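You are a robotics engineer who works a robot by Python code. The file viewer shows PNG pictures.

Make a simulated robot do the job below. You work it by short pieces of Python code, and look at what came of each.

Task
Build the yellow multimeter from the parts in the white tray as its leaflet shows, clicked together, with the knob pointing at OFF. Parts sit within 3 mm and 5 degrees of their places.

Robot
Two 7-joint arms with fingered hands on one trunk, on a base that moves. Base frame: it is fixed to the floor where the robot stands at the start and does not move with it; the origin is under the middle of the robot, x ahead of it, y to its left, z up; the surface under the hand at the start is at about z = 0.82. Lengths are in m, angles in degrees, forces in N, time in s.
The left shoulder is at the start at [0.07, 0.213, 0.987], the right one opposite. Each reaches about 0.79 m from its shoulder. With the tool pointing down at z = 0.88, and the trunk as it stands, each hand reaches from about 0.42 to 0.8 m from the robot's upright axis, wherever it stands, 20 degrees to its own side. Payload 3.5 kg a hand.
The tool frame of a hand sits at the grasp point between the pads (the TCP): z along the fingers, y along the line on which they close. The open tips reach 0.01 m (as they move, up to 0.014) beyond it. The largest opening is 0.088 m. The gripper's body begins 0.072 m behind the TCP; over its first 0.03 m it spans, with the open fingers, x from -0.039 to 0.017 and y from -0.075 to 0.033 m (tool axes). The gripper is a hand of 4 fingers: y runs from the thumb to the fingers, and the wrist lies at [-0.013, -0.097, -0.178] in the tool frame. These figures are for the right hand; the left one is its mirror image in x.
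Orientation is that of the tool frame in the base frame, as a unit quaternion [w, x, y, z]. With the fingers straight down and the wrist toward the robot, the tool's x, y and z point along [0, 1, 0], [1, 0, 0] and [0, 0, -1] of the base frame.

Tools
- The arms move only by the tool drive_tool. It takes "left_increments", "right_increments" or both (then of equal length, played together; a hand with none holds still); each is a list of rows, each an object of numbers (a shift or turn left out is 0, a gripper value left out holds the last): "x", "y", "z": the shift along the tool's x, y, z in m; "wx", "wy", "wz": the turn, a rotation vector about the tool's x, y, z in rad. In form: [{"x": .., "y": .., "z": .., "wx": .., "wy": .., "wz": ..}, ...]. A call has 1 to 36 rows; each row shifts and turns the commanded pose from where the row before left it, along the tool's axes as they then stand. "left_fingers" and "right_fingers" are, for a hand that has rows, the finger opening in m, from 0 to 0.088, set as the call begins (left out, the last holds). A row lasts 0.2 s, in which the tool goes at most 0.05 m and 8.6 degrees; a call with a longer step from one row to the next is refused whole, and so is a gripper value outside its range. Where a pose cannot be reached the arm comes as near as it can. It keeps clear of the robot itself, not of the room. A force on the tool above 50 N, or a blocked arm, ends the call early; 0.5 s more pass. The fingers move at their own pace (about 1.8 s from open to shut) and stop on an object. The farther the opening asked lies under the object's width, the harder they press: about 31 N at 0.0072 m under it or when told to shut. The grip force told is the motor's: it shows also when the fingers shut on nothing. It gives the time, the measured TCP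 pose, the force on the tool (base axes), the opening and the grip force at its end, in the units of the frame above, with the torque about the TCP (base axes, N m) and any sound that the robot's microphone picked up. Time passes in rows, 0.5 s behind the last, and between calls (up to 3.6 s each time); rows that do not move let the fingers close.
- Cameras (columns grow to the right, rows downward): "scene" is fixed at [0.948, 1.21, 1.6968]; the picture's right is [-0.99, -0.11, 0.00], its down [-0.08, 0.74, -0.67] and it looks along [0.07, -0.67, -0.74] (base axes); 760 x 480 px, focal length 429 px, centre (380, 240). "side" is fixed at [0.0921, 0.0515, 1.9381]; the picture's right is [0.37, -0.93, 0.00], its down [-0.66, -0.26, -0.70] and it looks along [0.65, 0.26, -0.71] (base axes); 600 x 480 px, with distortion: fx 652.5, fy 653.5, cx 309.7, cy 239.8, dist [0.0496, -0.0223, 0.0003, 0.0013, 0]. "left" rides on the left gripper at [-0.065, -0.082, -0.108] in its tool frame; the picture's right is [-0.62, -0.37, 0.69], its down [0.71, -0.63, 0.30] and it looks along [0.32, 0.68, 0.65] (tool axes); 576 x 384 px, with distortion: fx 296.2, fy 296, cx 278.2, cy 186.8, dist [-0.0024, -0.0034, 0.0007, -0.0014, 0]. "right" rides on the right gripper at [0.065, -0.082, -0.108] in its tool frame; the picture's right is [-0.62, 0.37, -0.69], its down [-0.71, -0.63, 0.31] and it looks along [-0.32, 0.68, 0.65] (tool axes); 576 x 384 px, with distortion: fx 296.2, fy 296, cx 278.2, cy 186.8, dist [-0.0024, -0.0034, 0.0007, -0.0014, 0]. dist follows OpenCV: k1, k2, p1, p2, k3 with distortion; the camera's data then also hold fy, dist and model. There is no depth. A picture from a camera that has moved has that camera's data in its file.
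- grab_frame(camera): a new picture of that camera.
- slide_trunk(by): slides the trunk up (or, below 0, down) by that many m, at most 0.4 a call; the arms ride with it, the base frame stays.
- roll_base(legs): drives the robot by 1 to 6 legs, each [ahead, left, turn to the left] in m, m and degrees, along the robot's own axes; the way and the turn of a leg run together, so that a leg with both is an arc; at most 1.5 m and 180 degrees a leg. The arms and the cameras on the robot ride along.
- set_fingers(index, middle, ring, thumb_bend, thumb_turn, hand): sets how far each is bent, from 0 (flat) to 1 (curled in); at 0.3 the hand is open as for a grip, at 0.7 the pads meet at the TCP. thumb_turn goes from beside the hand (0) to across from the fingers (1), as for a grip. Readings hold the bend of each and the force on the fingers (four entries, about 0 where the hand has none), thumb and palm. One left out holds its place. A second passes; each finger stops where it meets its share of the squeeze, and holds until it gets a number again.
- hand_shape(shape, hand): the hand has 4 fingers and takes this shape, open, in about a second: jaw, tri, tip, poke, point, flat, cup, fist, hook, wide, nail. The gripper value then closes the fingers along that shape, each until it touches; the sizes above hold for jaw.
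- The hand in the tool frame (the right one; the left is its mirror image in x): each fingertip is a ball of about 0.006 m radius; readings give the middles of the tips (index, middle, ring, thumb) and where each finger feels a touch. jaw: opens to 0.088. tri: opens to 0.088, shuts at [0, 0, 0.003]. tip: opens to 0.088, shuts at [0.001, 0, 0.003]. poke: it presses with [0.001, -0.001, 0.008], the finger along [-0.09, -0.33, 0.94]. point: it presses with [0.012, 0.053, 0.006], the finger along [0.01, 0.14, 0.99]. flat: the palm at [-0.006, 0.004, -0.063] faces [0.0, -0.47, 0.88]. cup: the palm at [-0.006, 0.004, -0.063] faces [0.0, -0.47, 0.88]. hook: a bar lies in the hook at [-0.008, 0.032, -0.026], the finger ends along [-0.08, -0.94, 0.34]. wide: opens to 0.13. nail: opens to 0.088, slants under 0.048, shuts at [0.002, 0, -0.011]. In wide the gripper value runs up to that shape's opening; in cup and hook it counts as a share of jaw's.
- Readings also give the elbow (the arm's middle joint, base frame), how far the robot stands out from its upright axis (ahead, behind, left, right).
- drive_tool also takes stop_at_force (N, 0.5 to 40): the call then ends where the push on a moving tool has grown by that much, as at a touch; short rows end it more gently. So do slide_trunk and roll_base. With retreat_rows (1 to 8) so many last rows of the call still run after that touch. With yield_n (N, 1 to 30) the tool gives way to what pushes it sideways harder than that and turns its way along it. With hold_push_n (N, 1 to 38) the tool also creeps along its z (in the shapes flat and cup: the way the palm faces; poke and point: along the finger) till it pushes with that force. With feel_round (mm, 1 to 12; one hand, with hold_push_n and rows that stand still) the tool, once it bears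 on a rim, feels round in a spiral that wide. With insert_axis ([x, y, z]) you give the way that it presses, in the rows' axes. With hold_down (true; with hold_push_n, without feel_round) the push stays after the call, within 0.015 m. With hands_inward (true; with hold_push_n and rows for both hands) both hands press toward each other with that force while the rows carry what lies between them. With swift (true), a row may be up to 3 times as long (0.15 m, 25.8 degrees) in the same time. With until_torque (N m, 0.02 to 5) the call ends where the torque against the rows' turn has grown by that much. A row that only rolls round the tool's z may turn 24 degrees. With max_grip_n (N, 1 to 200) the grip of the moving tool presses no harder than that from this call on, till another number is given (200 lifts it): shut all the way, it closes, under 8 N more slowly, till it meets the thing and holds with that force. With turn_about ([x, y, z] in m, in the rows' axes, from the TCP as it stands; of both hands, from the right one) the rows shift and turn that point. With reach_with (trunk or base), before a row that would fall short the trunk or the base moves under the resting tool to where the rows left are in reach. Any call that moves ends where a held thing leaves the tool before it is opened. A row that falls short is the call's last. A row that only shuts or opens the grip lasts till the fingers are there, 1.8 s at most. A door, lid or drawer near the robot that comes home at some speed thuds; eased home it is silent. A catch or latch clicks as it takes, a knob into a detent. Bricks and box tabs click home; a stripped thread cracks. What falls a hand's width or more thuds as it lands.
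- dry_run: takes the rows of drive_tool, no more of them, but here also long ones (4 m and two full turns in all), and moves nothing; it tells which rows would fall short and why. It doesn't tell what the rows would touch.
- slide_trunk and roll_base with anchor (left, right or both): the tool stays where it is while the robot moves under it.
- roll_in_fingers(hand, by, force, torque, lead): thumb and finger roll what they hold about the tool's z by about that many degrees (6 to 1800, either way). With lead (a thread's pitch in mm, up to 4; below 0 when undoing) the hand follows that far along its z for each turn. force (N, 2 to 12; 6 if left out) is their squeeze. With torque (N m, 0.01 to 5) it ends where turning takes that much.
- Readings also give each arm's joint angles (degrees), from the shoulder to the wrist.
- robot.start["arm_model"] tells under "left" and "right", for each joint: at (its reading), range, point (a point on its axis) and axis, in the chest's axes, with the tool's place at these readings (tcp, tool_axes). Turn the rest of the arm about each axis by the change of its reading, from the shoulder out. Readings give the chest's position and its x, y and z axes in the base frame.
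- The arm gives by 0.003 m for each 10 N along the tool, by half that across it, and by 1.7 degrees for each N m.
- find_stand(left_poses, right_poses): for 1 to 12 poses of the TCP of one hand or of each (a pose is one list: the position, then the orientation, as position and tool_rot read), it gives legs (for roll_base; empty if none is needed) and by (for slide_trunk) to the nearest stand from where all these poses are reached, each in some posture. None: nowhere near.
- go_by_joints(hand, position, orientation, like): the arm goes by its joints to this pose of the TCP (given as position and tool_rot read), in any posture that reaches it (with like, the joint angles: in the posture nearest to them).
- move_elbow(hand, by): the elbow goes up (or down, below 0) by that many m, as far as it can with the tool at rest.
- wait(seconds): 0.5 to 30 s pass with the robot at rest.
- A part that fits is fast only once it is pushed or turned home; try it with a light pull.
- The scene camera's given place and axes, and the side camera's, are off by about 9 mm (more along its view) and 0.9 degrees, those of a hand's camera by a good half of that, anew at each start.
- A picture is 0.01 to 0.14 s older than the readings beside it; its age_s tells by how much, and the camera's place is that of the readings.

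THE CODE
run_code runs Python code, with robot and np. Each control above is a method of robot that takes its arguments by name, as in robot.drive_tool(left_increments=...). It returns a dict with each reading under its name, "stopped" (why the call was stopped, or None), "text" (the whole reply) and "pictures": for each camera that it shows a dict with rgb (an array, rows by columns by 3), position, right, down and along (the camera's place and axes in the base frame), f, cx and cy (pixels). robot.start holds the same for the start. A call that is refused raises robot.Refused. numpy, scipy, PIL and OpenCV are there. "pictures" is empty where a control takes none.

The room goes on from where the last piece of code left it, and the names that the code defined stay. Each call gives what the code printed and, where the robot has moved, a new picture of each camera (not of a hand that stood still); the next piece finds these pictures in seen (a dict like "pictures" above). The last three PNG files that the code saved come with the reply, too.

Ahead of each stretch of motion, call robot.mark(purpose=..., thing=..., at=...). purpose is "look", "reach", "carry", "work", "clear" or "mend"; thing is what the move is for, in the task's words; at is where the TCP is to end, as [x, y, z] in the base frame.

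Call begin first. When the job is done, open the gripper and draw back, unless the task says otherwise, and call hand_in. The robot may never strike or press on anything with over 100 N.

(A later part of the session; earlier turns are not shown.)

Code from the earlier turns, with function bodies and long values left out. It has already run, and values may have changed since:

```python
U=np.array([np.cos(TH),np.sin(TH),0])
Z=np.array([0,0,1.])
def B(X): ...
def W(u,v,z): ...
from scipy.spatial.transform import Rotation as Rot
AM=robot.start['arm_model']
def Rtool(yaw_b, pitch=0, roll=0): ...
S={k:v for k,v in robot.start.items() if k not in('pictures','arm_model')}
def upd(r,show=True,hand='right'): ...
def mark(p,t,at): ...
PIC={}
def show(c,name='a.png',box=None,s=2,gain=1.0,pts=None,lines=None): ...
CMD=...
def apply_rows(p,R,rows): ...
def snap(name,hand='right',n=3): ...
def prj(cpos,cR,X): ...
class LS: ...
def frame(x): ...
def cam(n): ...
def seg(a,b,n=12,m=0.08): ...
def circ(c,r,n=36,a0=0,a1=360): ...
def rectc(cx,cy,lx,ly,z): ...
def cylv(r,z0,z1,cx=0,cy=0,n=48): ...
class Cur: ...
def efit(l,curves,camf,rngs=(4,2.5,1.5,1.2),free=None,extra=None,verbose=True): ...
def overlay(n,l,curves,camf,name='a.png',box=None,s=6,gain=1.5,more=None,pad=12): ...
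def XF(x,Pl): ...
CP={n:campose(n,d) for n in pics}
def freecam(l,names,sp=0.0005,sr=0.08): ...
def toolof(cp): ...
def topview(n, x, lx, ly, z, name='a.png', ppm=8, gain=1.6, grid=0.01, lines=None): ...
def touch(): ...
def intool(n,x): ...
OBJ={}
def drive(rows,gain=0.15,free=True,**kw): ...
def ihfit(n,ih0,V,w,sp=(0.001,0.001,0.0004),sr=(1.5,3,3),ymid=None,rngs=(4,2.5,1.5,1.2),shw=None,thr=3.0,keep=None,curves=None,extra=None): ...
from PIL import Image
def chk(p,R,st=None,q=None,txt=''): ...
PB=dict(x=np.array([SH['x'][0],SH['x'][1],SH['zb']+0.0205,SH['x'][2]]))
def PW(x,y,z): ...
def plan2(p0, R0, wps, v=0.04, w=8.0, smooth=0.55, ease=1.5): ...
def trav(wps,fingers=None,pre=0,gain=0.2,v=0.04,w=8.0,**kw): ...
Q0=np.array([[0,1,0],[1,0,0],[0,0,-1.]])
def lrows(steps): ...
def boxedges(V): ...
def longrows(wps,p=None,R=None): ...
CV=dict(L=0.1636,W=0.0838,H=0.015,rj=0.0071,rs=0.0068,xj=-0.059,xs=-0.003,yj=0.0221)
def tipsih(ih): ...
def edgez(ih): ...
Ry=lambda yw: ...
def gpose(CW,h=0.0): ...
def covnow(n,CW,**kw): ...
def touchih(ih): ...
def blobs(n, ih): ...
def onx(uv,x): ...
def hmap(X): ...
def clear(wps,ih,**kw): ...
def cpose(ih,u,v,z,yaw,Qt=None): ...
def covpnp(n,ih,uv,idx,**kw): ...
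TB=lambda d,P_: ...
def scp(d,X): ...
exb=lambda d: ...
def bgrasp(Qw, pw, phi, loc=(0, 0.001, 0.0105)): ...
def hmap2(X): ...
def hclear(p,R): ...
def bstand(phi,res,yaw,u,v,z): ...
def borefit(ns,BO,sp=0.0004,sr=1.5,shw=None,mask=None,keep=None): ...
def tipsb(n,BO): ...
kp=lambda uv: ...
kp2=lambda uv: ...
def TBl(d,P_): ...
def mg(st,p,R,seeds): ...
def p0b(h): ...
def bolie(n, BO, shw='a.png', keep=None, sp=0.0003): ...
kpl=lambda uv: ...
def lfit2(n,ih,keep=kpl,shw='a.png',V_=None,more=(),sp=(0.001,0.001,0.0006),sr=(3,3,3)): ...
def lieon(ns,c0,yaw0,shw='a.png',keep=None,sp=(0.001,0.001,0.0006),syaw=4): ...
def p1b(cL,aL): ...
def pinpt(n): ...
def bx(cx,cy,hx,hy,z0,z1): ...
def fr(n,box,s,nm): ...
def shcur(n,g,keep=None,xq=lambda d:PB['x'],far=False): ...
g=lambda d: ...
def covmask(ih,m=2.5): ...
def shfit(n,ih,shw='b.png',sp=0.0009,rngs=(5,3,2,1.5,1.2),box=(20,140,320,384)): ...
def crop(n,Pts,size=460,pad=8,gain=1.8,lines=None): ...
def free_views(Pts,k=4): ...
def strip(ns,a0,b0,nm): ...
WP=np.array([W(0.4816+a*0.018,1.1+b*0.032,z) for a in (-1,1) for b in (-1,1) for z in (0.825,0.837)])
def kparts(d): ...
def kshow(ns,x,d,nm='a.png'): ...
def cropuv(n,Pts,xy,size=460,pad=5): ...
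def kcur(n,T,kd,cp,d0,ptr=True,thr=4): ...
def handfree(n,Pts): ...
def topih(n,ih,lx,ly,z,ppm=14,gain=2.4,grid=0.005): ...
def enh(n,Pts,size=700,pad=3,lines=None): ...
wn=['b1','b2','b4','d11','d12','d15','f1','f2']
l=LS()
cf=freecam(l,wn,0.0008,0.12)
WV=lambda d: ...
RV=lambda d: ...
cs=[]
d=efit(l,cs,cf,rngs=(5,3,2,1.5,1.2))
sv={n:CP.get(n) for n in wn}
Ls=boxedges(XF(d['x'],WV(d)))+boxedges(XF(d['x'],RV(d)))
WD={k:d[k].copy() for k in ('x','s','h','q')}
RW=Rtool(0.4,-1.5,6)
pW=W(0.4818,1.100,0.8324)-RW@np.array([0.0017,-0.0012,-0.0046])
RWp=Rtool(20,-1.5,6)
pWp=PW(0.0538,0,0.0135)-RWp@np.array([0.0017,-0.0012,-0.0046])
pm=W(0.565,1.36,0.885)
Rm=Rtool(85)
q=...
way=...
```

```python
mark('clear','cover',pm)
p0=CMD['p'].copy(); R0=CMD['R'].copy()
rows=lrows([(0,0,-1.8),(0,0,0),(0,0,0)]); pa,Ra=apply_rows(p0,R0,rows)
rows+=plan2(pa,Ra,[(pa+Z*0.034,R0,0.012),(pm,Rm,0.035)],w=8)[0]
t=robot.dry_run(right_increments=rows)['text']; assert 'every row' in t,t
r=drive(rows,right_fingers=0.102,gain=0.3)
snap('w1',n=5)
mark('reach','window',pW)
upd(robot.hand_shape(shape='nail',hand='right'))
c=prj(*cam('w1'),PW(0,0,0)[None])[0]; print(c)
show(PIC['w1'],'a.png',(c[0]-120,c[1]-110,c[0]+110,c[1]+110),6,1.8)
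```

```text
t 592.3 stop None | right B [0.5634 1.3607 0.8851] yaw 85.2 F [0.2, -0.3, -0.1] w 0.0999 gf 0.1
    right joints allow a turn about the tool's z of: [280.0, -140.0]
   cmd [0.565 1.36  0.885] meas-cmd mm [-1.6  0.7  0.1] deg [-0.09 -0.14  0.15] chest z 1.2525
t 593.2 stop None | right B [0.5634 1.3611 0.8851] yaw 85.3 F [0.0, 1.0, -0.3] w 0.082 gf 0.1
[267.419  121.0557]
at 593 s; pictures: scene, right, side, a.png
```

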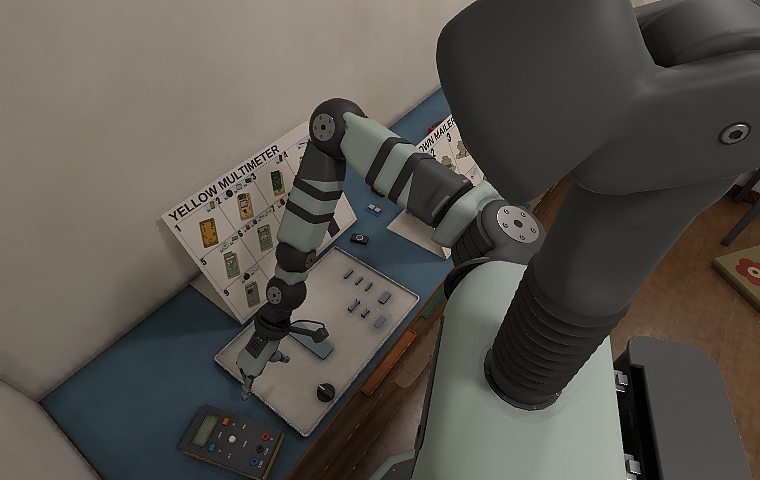

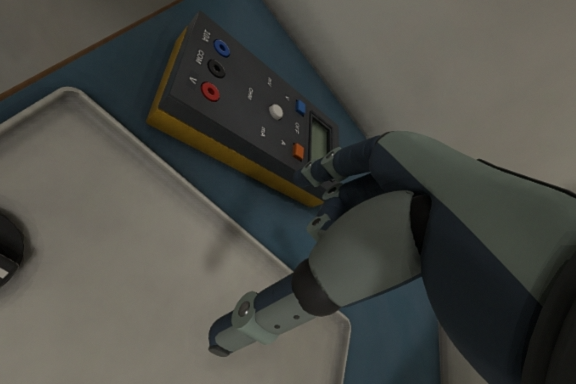

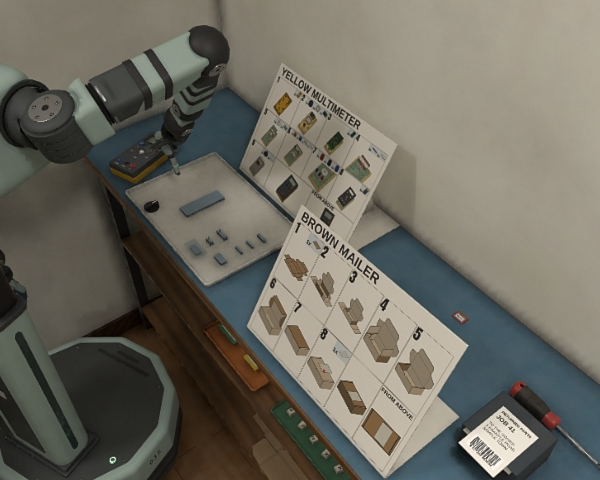

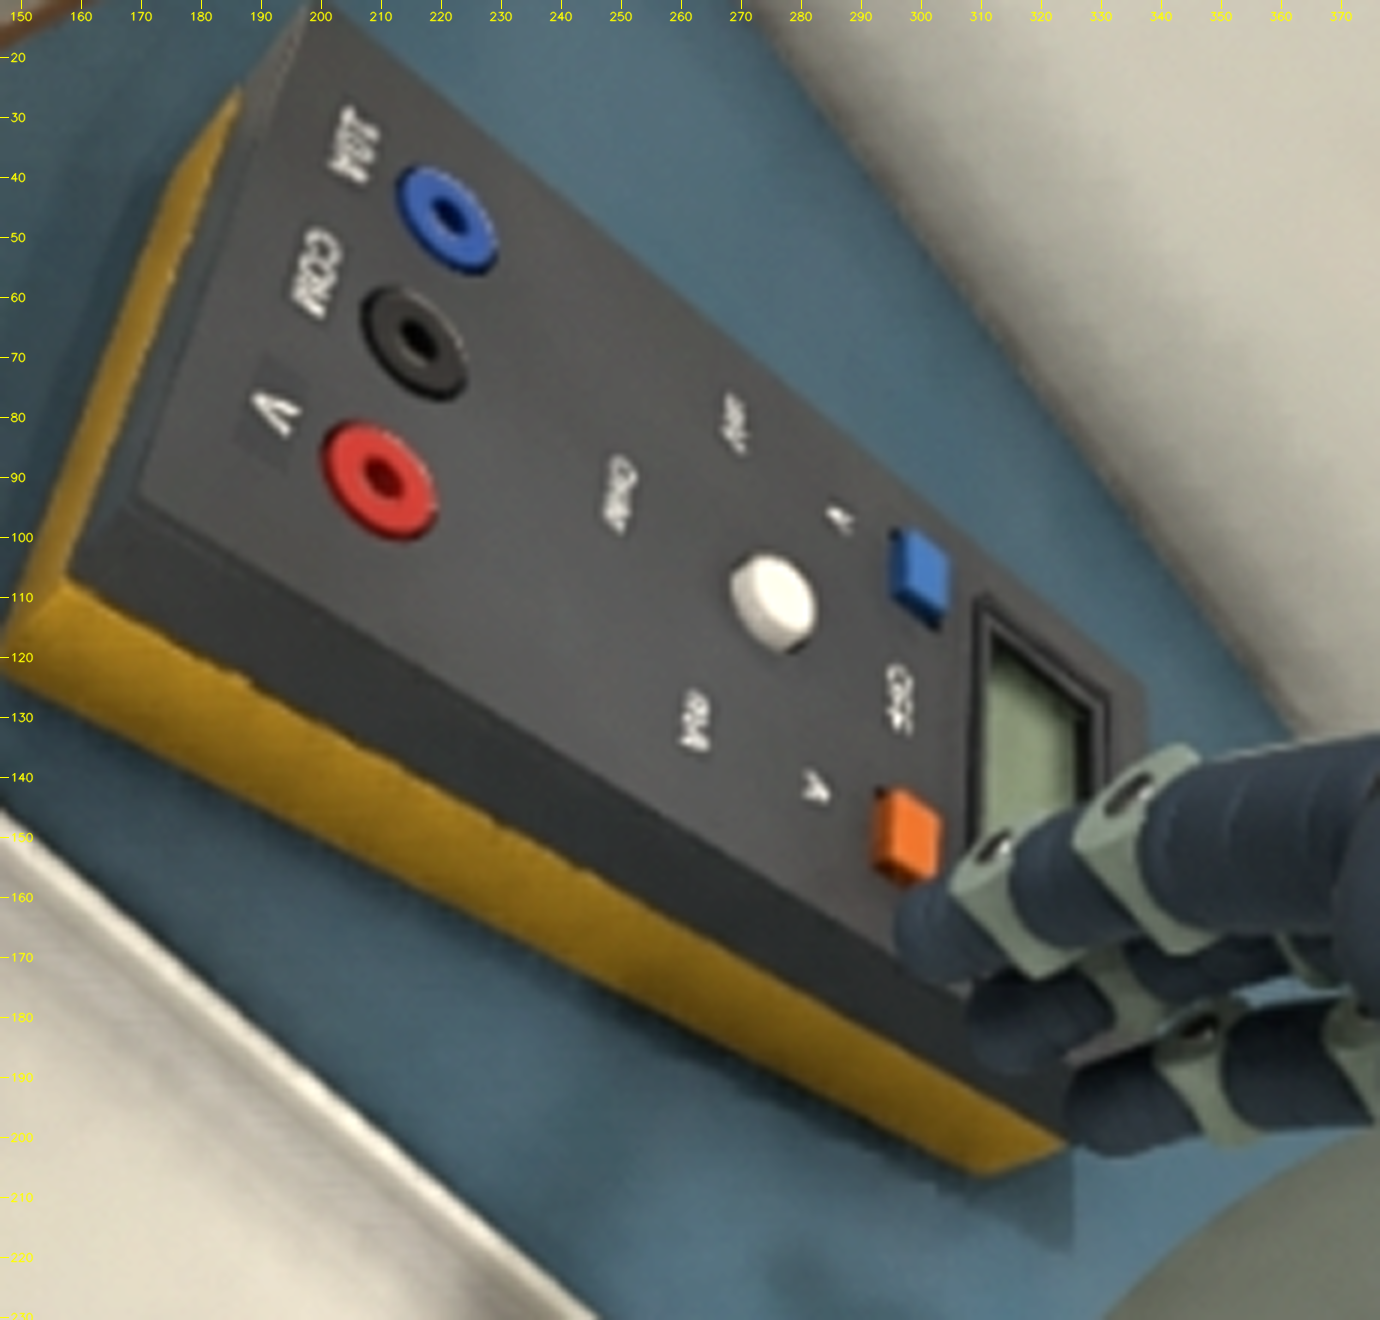

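```python
wps=[(W(0.55,1.25,0.88),Rtool(50,0,2)),(W(0.515,1.14,0.870),Rtool(12,-1,5)),(pW+Z*0.022,RW,0.02),(pW+Z*0.014,RW,0.006)]
r=trav(wps,fingers=0.040,gain=0.3,max_grip_n=5); print(S['right_joint angles'],S['right_fingertips'])
snap('w2',n=6)
WL=bx(0,0,WD['s'][0],WD['s'][1],0,WD['s'][2]); RL_=bx(*WD['q'],-WD['h'][0],0)
xw=np.r_[WD['x'][:2],0.8248+WD['h'][0],WD['x'][3]]
def wloc(n,x,move=0.0003,shw='a.png',sp=0.0009,rngs=(5,3,2,1.5,1.2),riser=True):
    CP.pop(n,None); l=LS(); l.add('x',x,[move,move,1e-5,move/0.03]); cf=freecam(l,[n],sp,0.12)
    cs=[Cur(n,lambda d:XF(d['x'],WL),(-1,0.3,0.7),hull=True,thr=1.0,step=2)]
    if riser: cs.append(Cur(n,lambda d:XF(xw0,RL_),(-0.7,-0.3,0.0),hull=True,thr=1.5,step=2))
    d=efit(l,cs,cf,rngs=rngs); CP[n]=cf(n,d); pt,Rt=toolof(CP[n]); q_,Q_=frame(d['x'])
    print('   win',d['x'].round(4),'cam',(B(d['dp'+n])*1e3).round(2),'sd',(l.sd['dp'+n]*1e3).round(2),'seen-cmd',(B(pt-CMD['p'])*1e3).round(1))
    print('   balls in window',((np.array(S['right_fingertips'])[[0,3]]@Rt.T+pt-q_)@Q_*1e3).round(1).tolist(),'window in tool',(Rt.T@(q_-pt)*1e3).round(2),Rot.from_matrix(Q0.T@Rt.T@Q_).as_euler('xyz',degrees=True).round(1),touch())
    if shw:
        P_=XF(d['x'],bx(0,0,0.03,0.032,-0.008,0.008)); Ls=boxedges(XF(d['x'],WL))+boxedges(XF(xw0,RL_))
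        Image.fromarray(np.hstack([crop(n,P_,size=720,pad=3,gain=1.6),enh(n,P_,size=720,lines=Ls)])).save(shw)
    return d['x'].copy()
xw0=xw.copy(); xw=wloc('w2',xw)
```

```text
t 597.3 stop None | right B [0.4831 1.0979 0.8405] yaw 0.3 F [0.4, -0.4, -0.4] w 0.0407 gf 0.1
    right joints allow a turn about the tool's z of: [0.0, -120.0]
   cmd [0.4831 1.0988 0.8417] meas-cmd mm [ 0.  -0.9 -1.2] deg [0.04 0.29 0.04] chest z 1.253
[56.7, 71.2, 27.1, 136.9, -78.4, 52.7, -115.2] [[0.0012, 0.0268, -0.0111], [-0.0071, -0.0035, -0.0385], [-0.0212, -0.0059, -0.0454], [-0.0005, -0.0262, -0.0108]]
  fit w2 n 125 med|e| 0.15 rms 0.26
   win [0.4819 1.0998 0.8324 0.006 ] cam [-0.27  0.06  0.68] sd [0.15 0.19 0.29] seen-cmd [0.7 0.1 0.7]
   balls in window [[28.5, -1.1, 21.4], [-24.5, -2.8, 19.7]] window in tool [ 0.14 -2.16  9.64] [-6.   1.3 -0.1] []
at 597 s; pictures: scene, right, side, a.png
```

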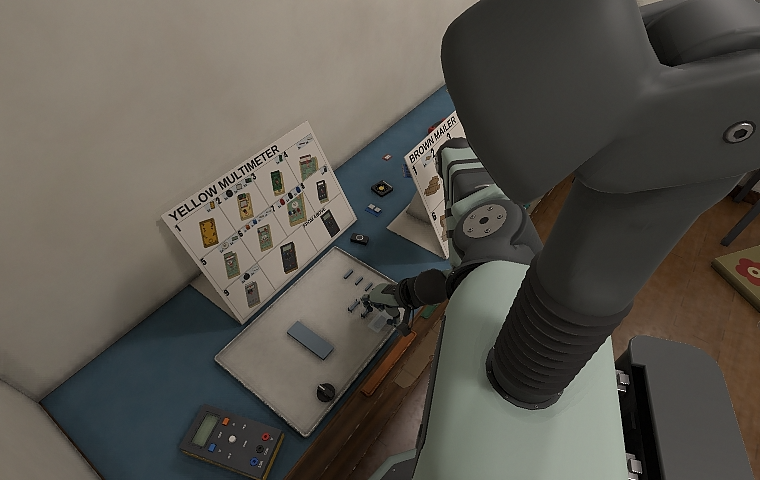

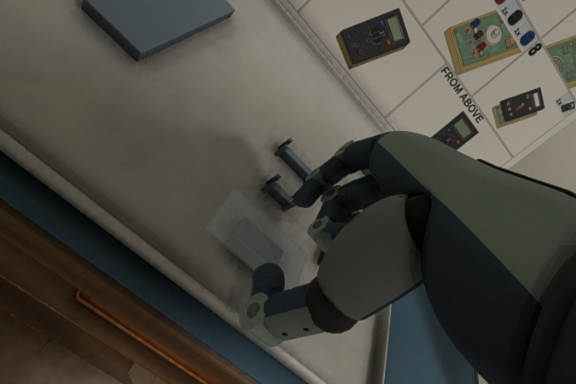

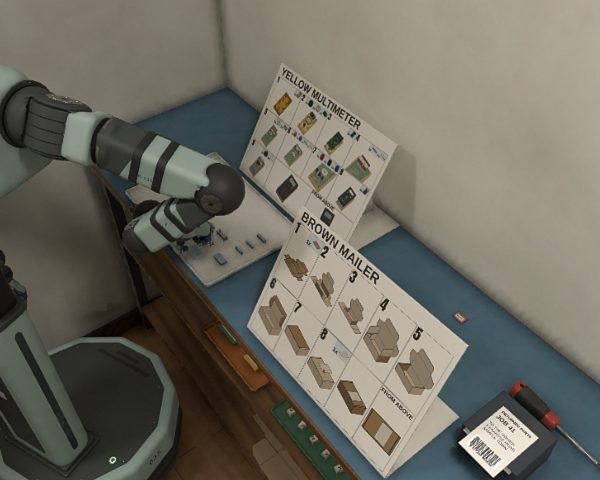

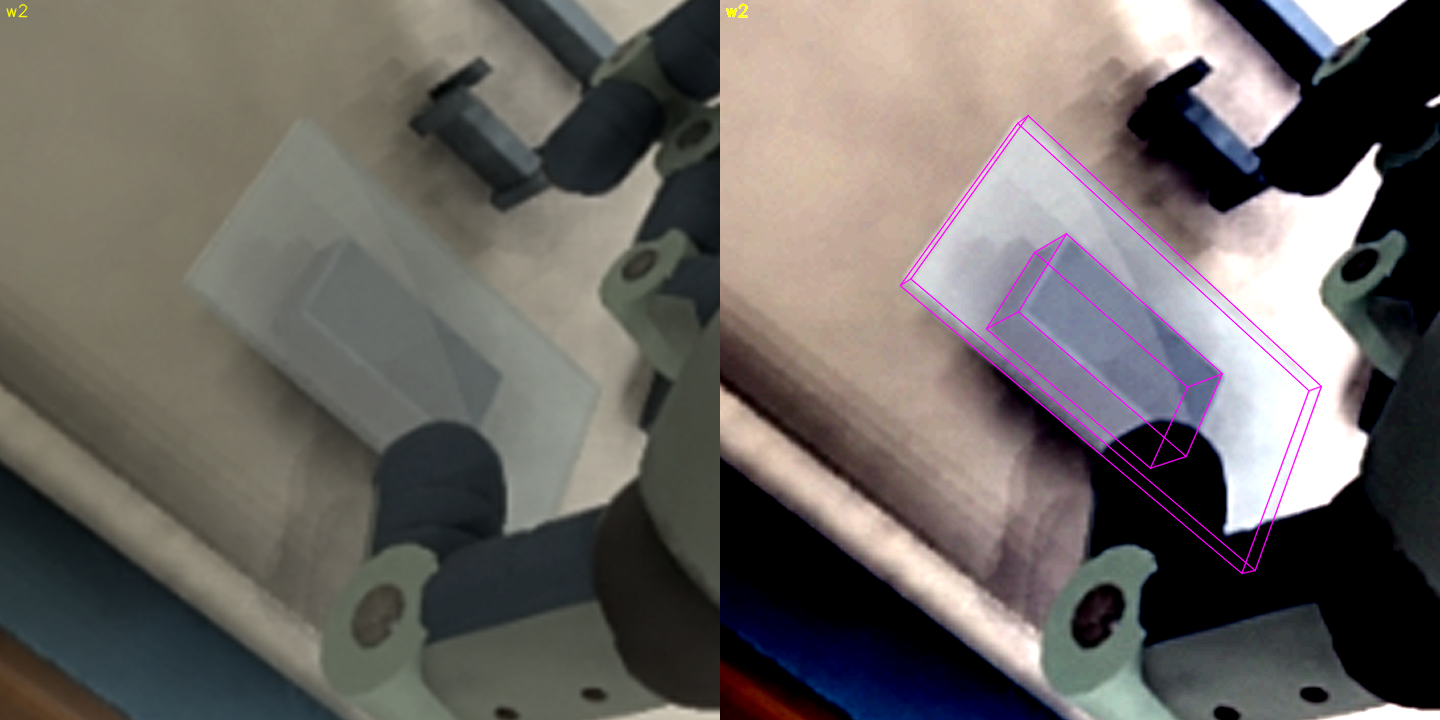

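```python
print(B(PW(0,0,0)),OBJ['fS']['x'],OBJ['fL']['x'])
pt,Rt=toolof(CP['w2']); q_,Q_=frame(xw); tg=q_-Rt@np.array([0.0017,-0.0008,-0.0044]); dlt=tg-pt; print((B(dlt)*1e3).round(2))
r=trav([(CMD['p']+dlt*[1,1,0.55],CMD['R'],0.004),(CMD['p']+dlt,CMD['R'],0.002)],stop_at_force=2.0,free=False)
snap('w3',n=6); xw=wloc('w3',xw); print(S['right_fingertips'])
```

```text
[0.5425 1.4753 0.8436] [0.5215 1.1031 0.8356 0.0086] [0.5559 1.1033 0.8356 0.0047]
[ -1.05  -0.09 -14.15]
t 599.0 stop None | right B [0.4821 1.0978 0.8285] yaw 0.3 F [0.7, 0.7, 0.3] w 0.0407 gf 0.0
    right joints allow a turn about the tool's z of: [10.0, -120.0]
   cmd [0.4821 1.0984 0.8272] meas-cmd mm [-0.  -0.7  1.3] deg [0.13 0.15 0.03] chest z 1.253
  fit w3 n 124 med|e| 0.16 rms 0.33
   win [0.4819 1.0999 0.8324 0.007 ] cam [ 0.31 -0.04 -0.61] sd [0.14 0.19 0.24] seen-cmd [ 1.7 -0.3  0.8]
   balls in window [[28.4, -1.8, 7.3], [-24.5, -3.4, 5.6]] window in tool [ 2.22 -1.8  -4.32] [-6.1  1.3 -0.1] ['right_touch: [[-0.0017, 0.0337, -0.0085], -, -, -]']
[[0.0012, 0.0268, -0.0111], [-0.0071, -0.0035, -0.0385], [-0.0212, -0.0059, -0.0454], [-0.0005, -0.0262, -0.0108]]
at 599 s; pictures: scene, right, side, a.png
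```

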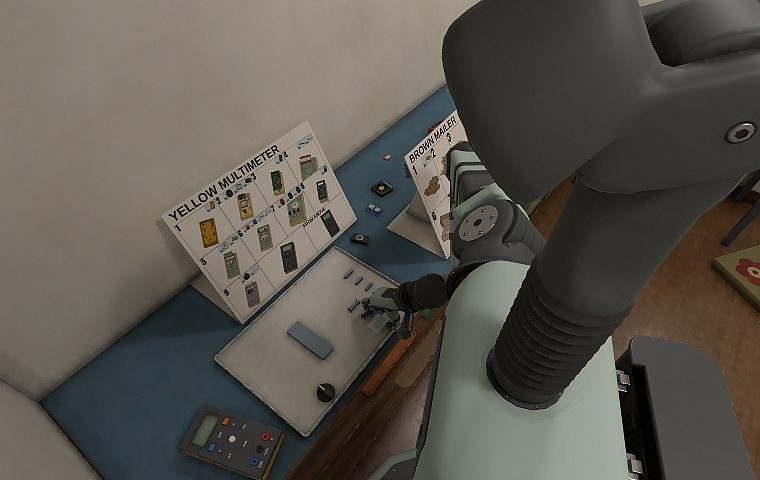

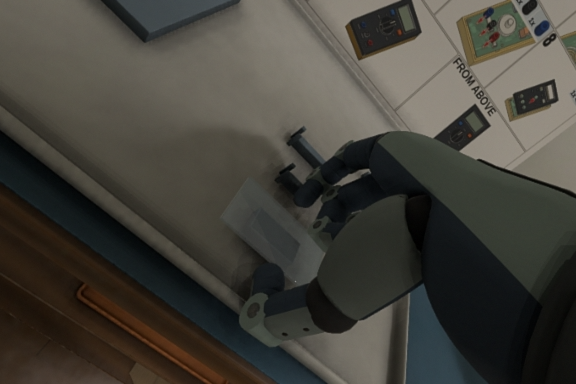

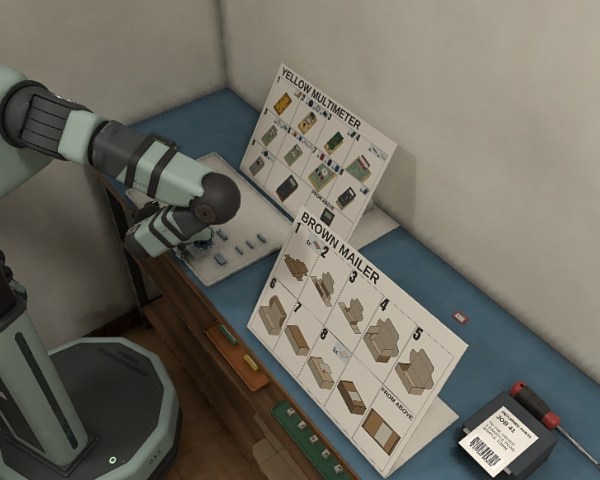

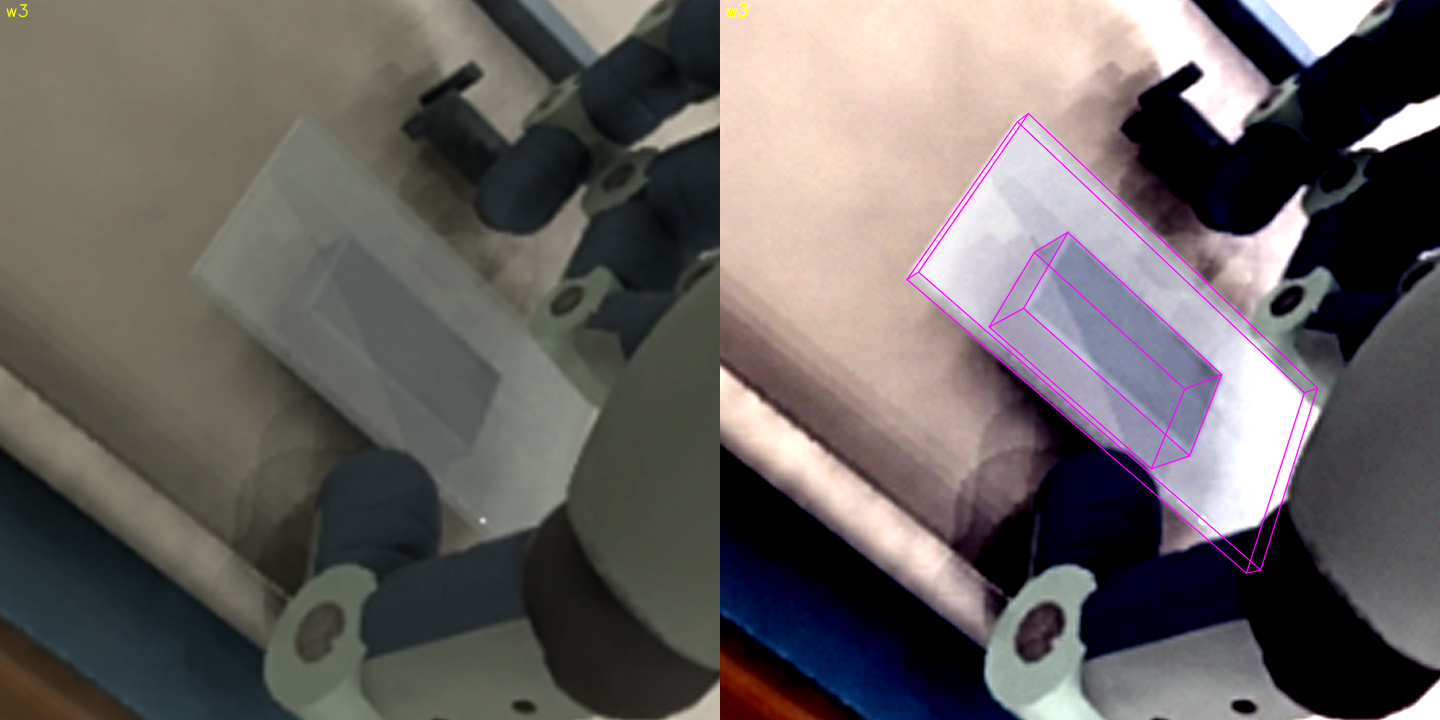

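```python
r=drive(lrows([(0,0,-0.3)])+[{}]*6,right_fingers=0.0,max_grip_n=4.5,gain=0); print(S['right_fingertips'],S['right_finger forces'])
snap('w4',n=6); xw=wloc('w4',xw,move=0.0015)
```

```text
t 601.2 stop None | right B [0.4818 1.0978 0.829 ] yaw 0.3 F [0.2, 1.1, 1.3] w 0.0238 gf 4.4
    right joints allow a turn about the tool's z of: [0.0, -120.0]
   cmd [0.4821 1.0984 0.8269] meas-cmd mm [-0.3 -0.6  2.1] deg [0.09 0.3  0.03] chest z 1.253
[[0.0027, 0.0168, -0.01], [-0.0064, -0.003, -0.0476], [-0.0214, -0.0044, -0.0518], [0.0012, -0.0196, -0.0106]] [5.7, 0.0, 0.0, 0.1, 6.2, 0.1]
  fit w4 n 112 med|e| 0.15 rms 0.28
   win [0.4826 1.1    0.8324 0.0025] cam [ 0.82 -0.27 -0.7 ] sd [0.16 0.21 0.27] seen-cmd [ 1.7 -0.3  1.4]
   balls in window [[17.8, -0.1, 6.4], [-18.6, -1.8, 6.1]] window in tool [ 2.24 -1.09 -3.99] [-6.1  1.2 -0.3] ['right_touch: [[-0.0005, 0.0141, -0.0052], -, -, [0.0005, -0.0166, -0.006]]']
at 601 s; pictures: scene, right, side, a.png
```

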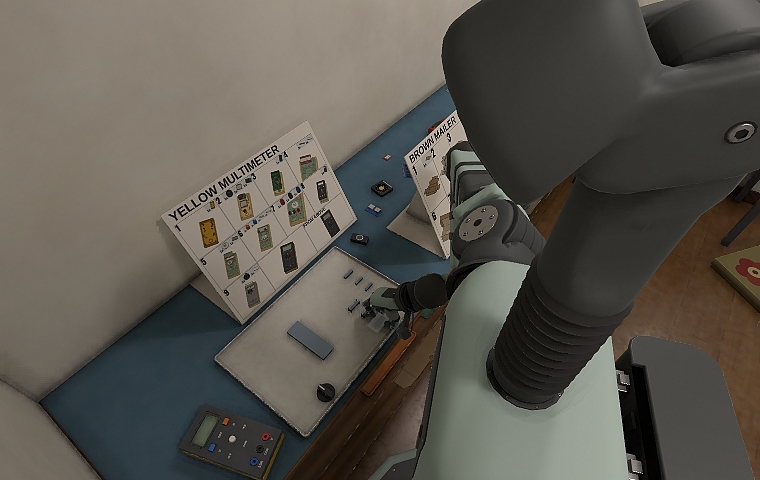

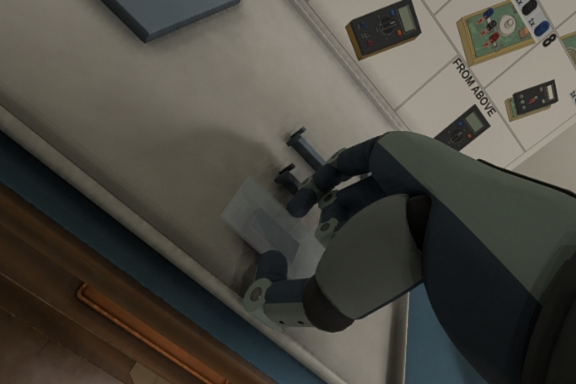

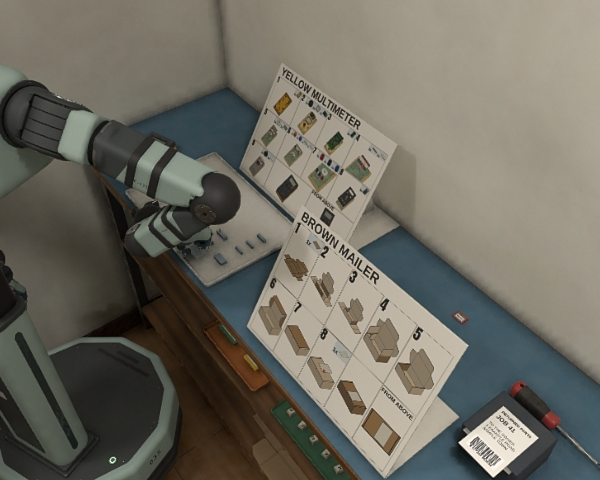

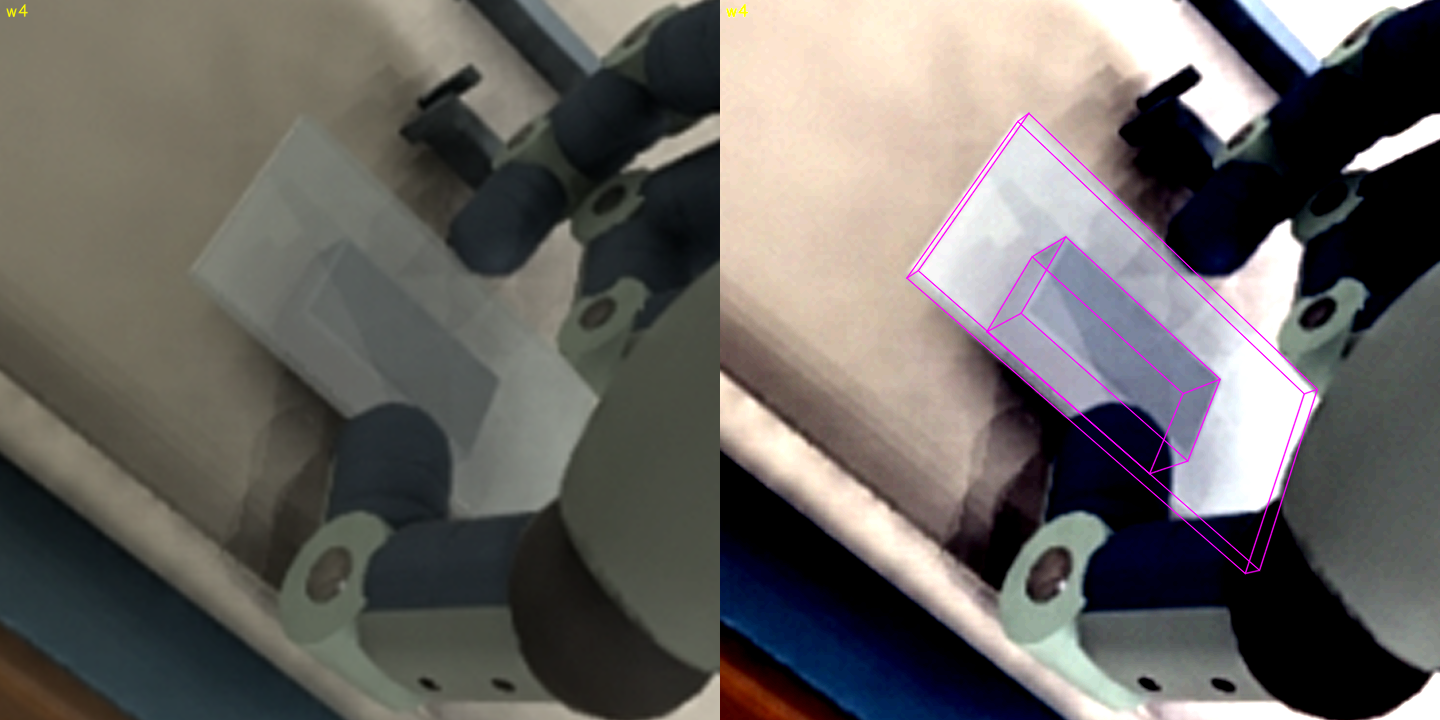

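```python
IW0=intool('w4',xw)
mark('carry','window',pWp)
r=drive(lrows([(0,0,2),(0,0,5),(0,0,6),(0,0,4)]),gain=0.3); print(S['right_fingertips'],S['right_finger forces'],touch())
snap('w5',n=6)
def wfit(n,ih,w=(-1,0.3,0.7),thr=1.0,shw='a.png',sp=(0.0007,0.0007,0.0006),sr=(2,3,2),ymid=None,rngs=(4,2.5,1.5,1.2),keep=None,more=(),e=True):
    ih=ihfit(n,ih,None,None,sp=sp,sr=sr,ymid=ymid,rngs=rngs,curves=lambda n,T:[Cur(n,lambda d:T(d,WL),w,hull=True,thr=thr,step=2,keep=keep)])
    print('   euler',Rot.from_matrix(Q0.T@ih[1]).as_euler('xyz',degrees=True).round(1))
    if shw:
        p,R=toolof(cam(n)); X=lambda P_:(np.asarray(P_)@ih[1].T+ih[0])@R.T+p; P_=X(bx(0,0,0.024,0.034,-0.004,0.004)); Ls=boxedges(X(WL))+list(more)
        Image.fromarray(np.hstack([crop(n,P_,size=720,pad=3,gain=1.8),enh(n,P_,size=720,lines=Ls) if e else crop(n,P_,size=720,pad=3,gain=1.8,lines=Ls)])).save(shw)
    return ih
IW1=wfit('w5',IW0)
```

```text
t 602.3 stop None | right B [0.4838 1.0981 0.8425] yaw 0.3 F [-0.6, 0.0, -0.3] w 0.0237 gf 4.0
    right joints allow a turn about the tool's z of: [0.0, -120.0]
   cmd [0.4821 1.0984 0.8439] meas-cmd mm [ 1.8 -0.3 -1.4] deg [0.09 0.3  0.03] chest z 1.253
[[0.0027, 0.0168, -0.01], [-0.0071, -0.0023, -0.0467], [-0.0212, -0.0049, -0.0521], [0.0012, -0.0196, -0.0106]] [5.2, 0.0, 0.1, 0.0, 5.5, 0.1] ['right_touch: [[-0.0012, 0.0138, -0.0058], -, -, [-0.0003, -0.0156, -0.0058]]']
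  fit w5 n 49 med|e| 0.24 rms 0.31
   in hand [ 2.28 -1.29 -3.83] [-0.06 -3.61  0.81] sd [0.16 0.38 0.48] [0.49 0.38 0.27]
   euler [-9.7  1.1 -1.1]
at 602 s; pictures: scene, right, side, a.png
```

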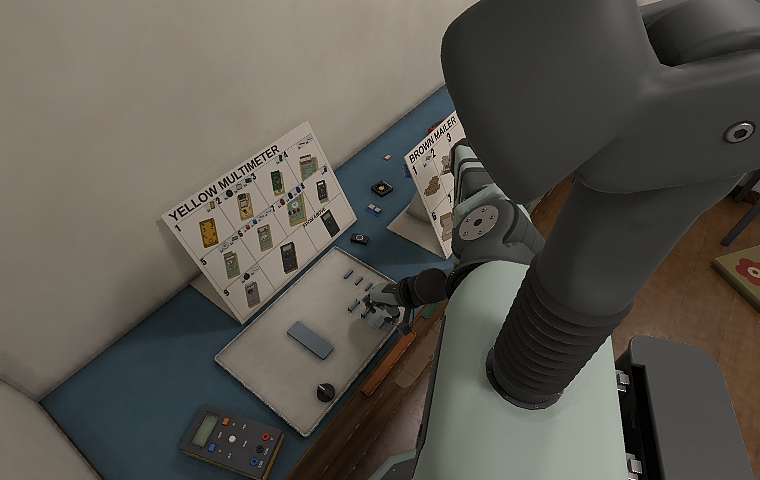

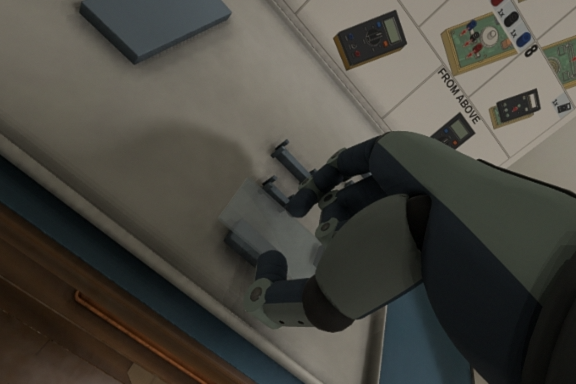

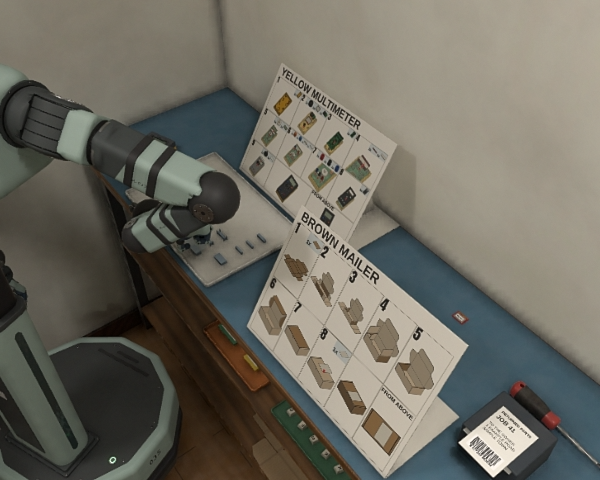

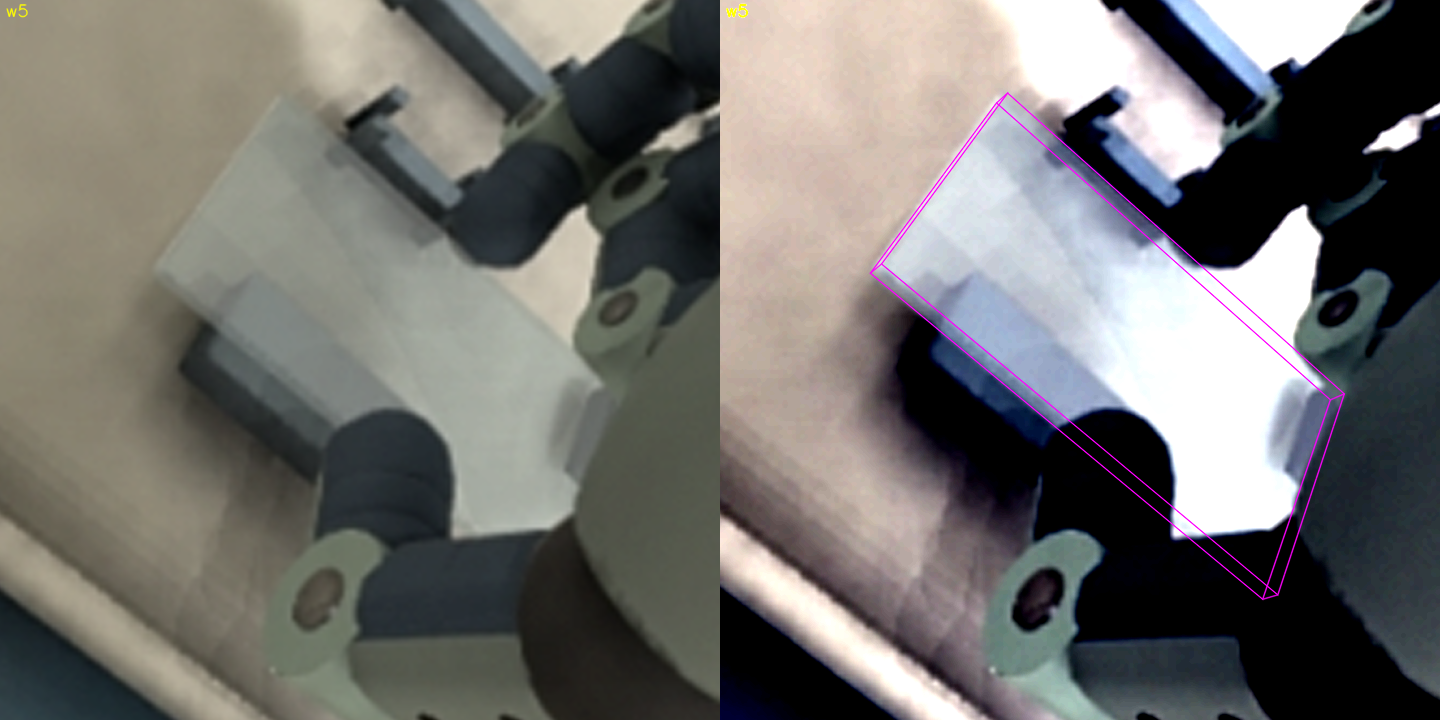

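```python
MD=dict(hj=0.001,hs=0.004,hb=0.0022,H=0.0346)
def metcur(n,T,g,keep=None,edges=(0,1,2,3),parts=True,thr=3):
    cs=[]; r=rectc(0,0,CV['L'],CV['W'],0); cp=cam(n)[0]; cl=(cp-T0(np.zeros((1,3)))[0])@(T0(np.eye(3))-T0(np.zeros((1,3)))).T
    nr=[(0,-1),(1,0),(0,1),(-1,0)]
    for i in edges:
        a,b=np.array(r[i]),np.array(r[(i+1)%4]); mid=(a+b)/2; nn=np.r_[mid[:2]/np.linalg.norm(mid[:2]),0]; face=(cl-mid)@nn
        m=60 if abs(a[0]-b[0])>0.1 else 32
        if face<-0.002: cs.append(Cur(n,lambda d,a=a,b=b,m=m:T(d,seg(a,b,m,0.02)),None,thr=thr,keep=keep))
        elif face>0.015: cs.append(Cur(n,lambda d,a=a,b=b,m=m:T(d,seg(a,b,m,0.02)-[0,0,g(d)['H']]),None,thr=thr,keep=keep))
    if parts:
        for sy,w in ((-1,(1,-0.5,-0.5)),(1,(-0.5,0,1))): cs.append(Cur(n,lambda d,sy=sy:T(d,circ([CV['xj'],sy*CV['yj'],g(d)['hj']],0.0061,32)),None,thr=5,keep=keep))
        cs.append(Cur(n,lambda d:T(d,cylv(0.006,0,g(d)['hs'],cx=-0.003)),None,hull=True,thr=8,keep=keep,step=1.5))
        for sy in (-1,1): cs.append(Cur(n,lambda d,sy=sy:T(d,bx(0.024,sy*0.0238,0.00415,0.0055,0,g(d)['hb'])),(0.7,0,-0.7) if sy<0 else (-0.7,0,0.7),hull=True,thr=3,keep=keep,step=1.5))
    return cs
MX=np.r_[B(PW(0.0003,-0.0007,0))[:2],0.8569,PB['x'][3]-np.radians(0.35)]
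T0=lambda P_:XF(MX,P_)
mn=['w1','c46','c47','c48']
for n in mn: CP.pop(n,None)
l=LS(); l.add('x',MX,[0.001,0.001,0.001,0.01])
for k in MD: l.add(k,[MD[k]],0.0015)
cf=freecam(l,mn,0.0007,0.12); g=lambda d:{k:d[k][0] for k in MD}
cs=sum([metcur(n,lambda d,P_:XF(d['x'],P_),g) for n in mn],[])
d=efit(l,cs,cf,rngs=(4,2.5,1.5,1.2),extra=lambda d:[(d['x'][2]-d['H'][0]-0.8223)/0.0002])
MX=d['x'].copy(); MD={k:float(d[k][0]) for k in MD}; print(MX,MD,l.sd['x'])
for n in mn: CP[n]=cf(n,d); print(n,(B(d['dp'+n])*1e3).round(1))
overlay('w1',l,cs,cf,'a.png',(140,0,380,215),6,1.8)
Image.fromarray(topview('w1',MX,(0.0,0.085),(-0.045,0.045),0,None,ppm=12,gain=2.2,grid=0.005)).save('b.png')
```

```text
fit c46 n 225 med|e| 0.28 rms 0.38
  fit c47 n 226 med|e| 0.30 rms 0.39
  fit c48 n 223 med|e| 0.28 rms 0.37
  fit w1 n 279 med|e| 0.17 rms 0.25
[0.5424 1.475  0.8571 0.3481] {'hj': 0.0013546469680863135, 'hs': 0.0023103775508686217, 'hb': 0.0029854048818748822, 'H': 0.03529555639151576} [0.0003 0.0003 0.0002 0.0011]
w1 [ 0.4 -0.6  1.5]
c46 [-0.1  1.3  0.3]
c47 [0.  0.1 1.1]
c48 [ 0.3 -0.3  0.6]
at 602 s; pictures: a.png, b.png
```

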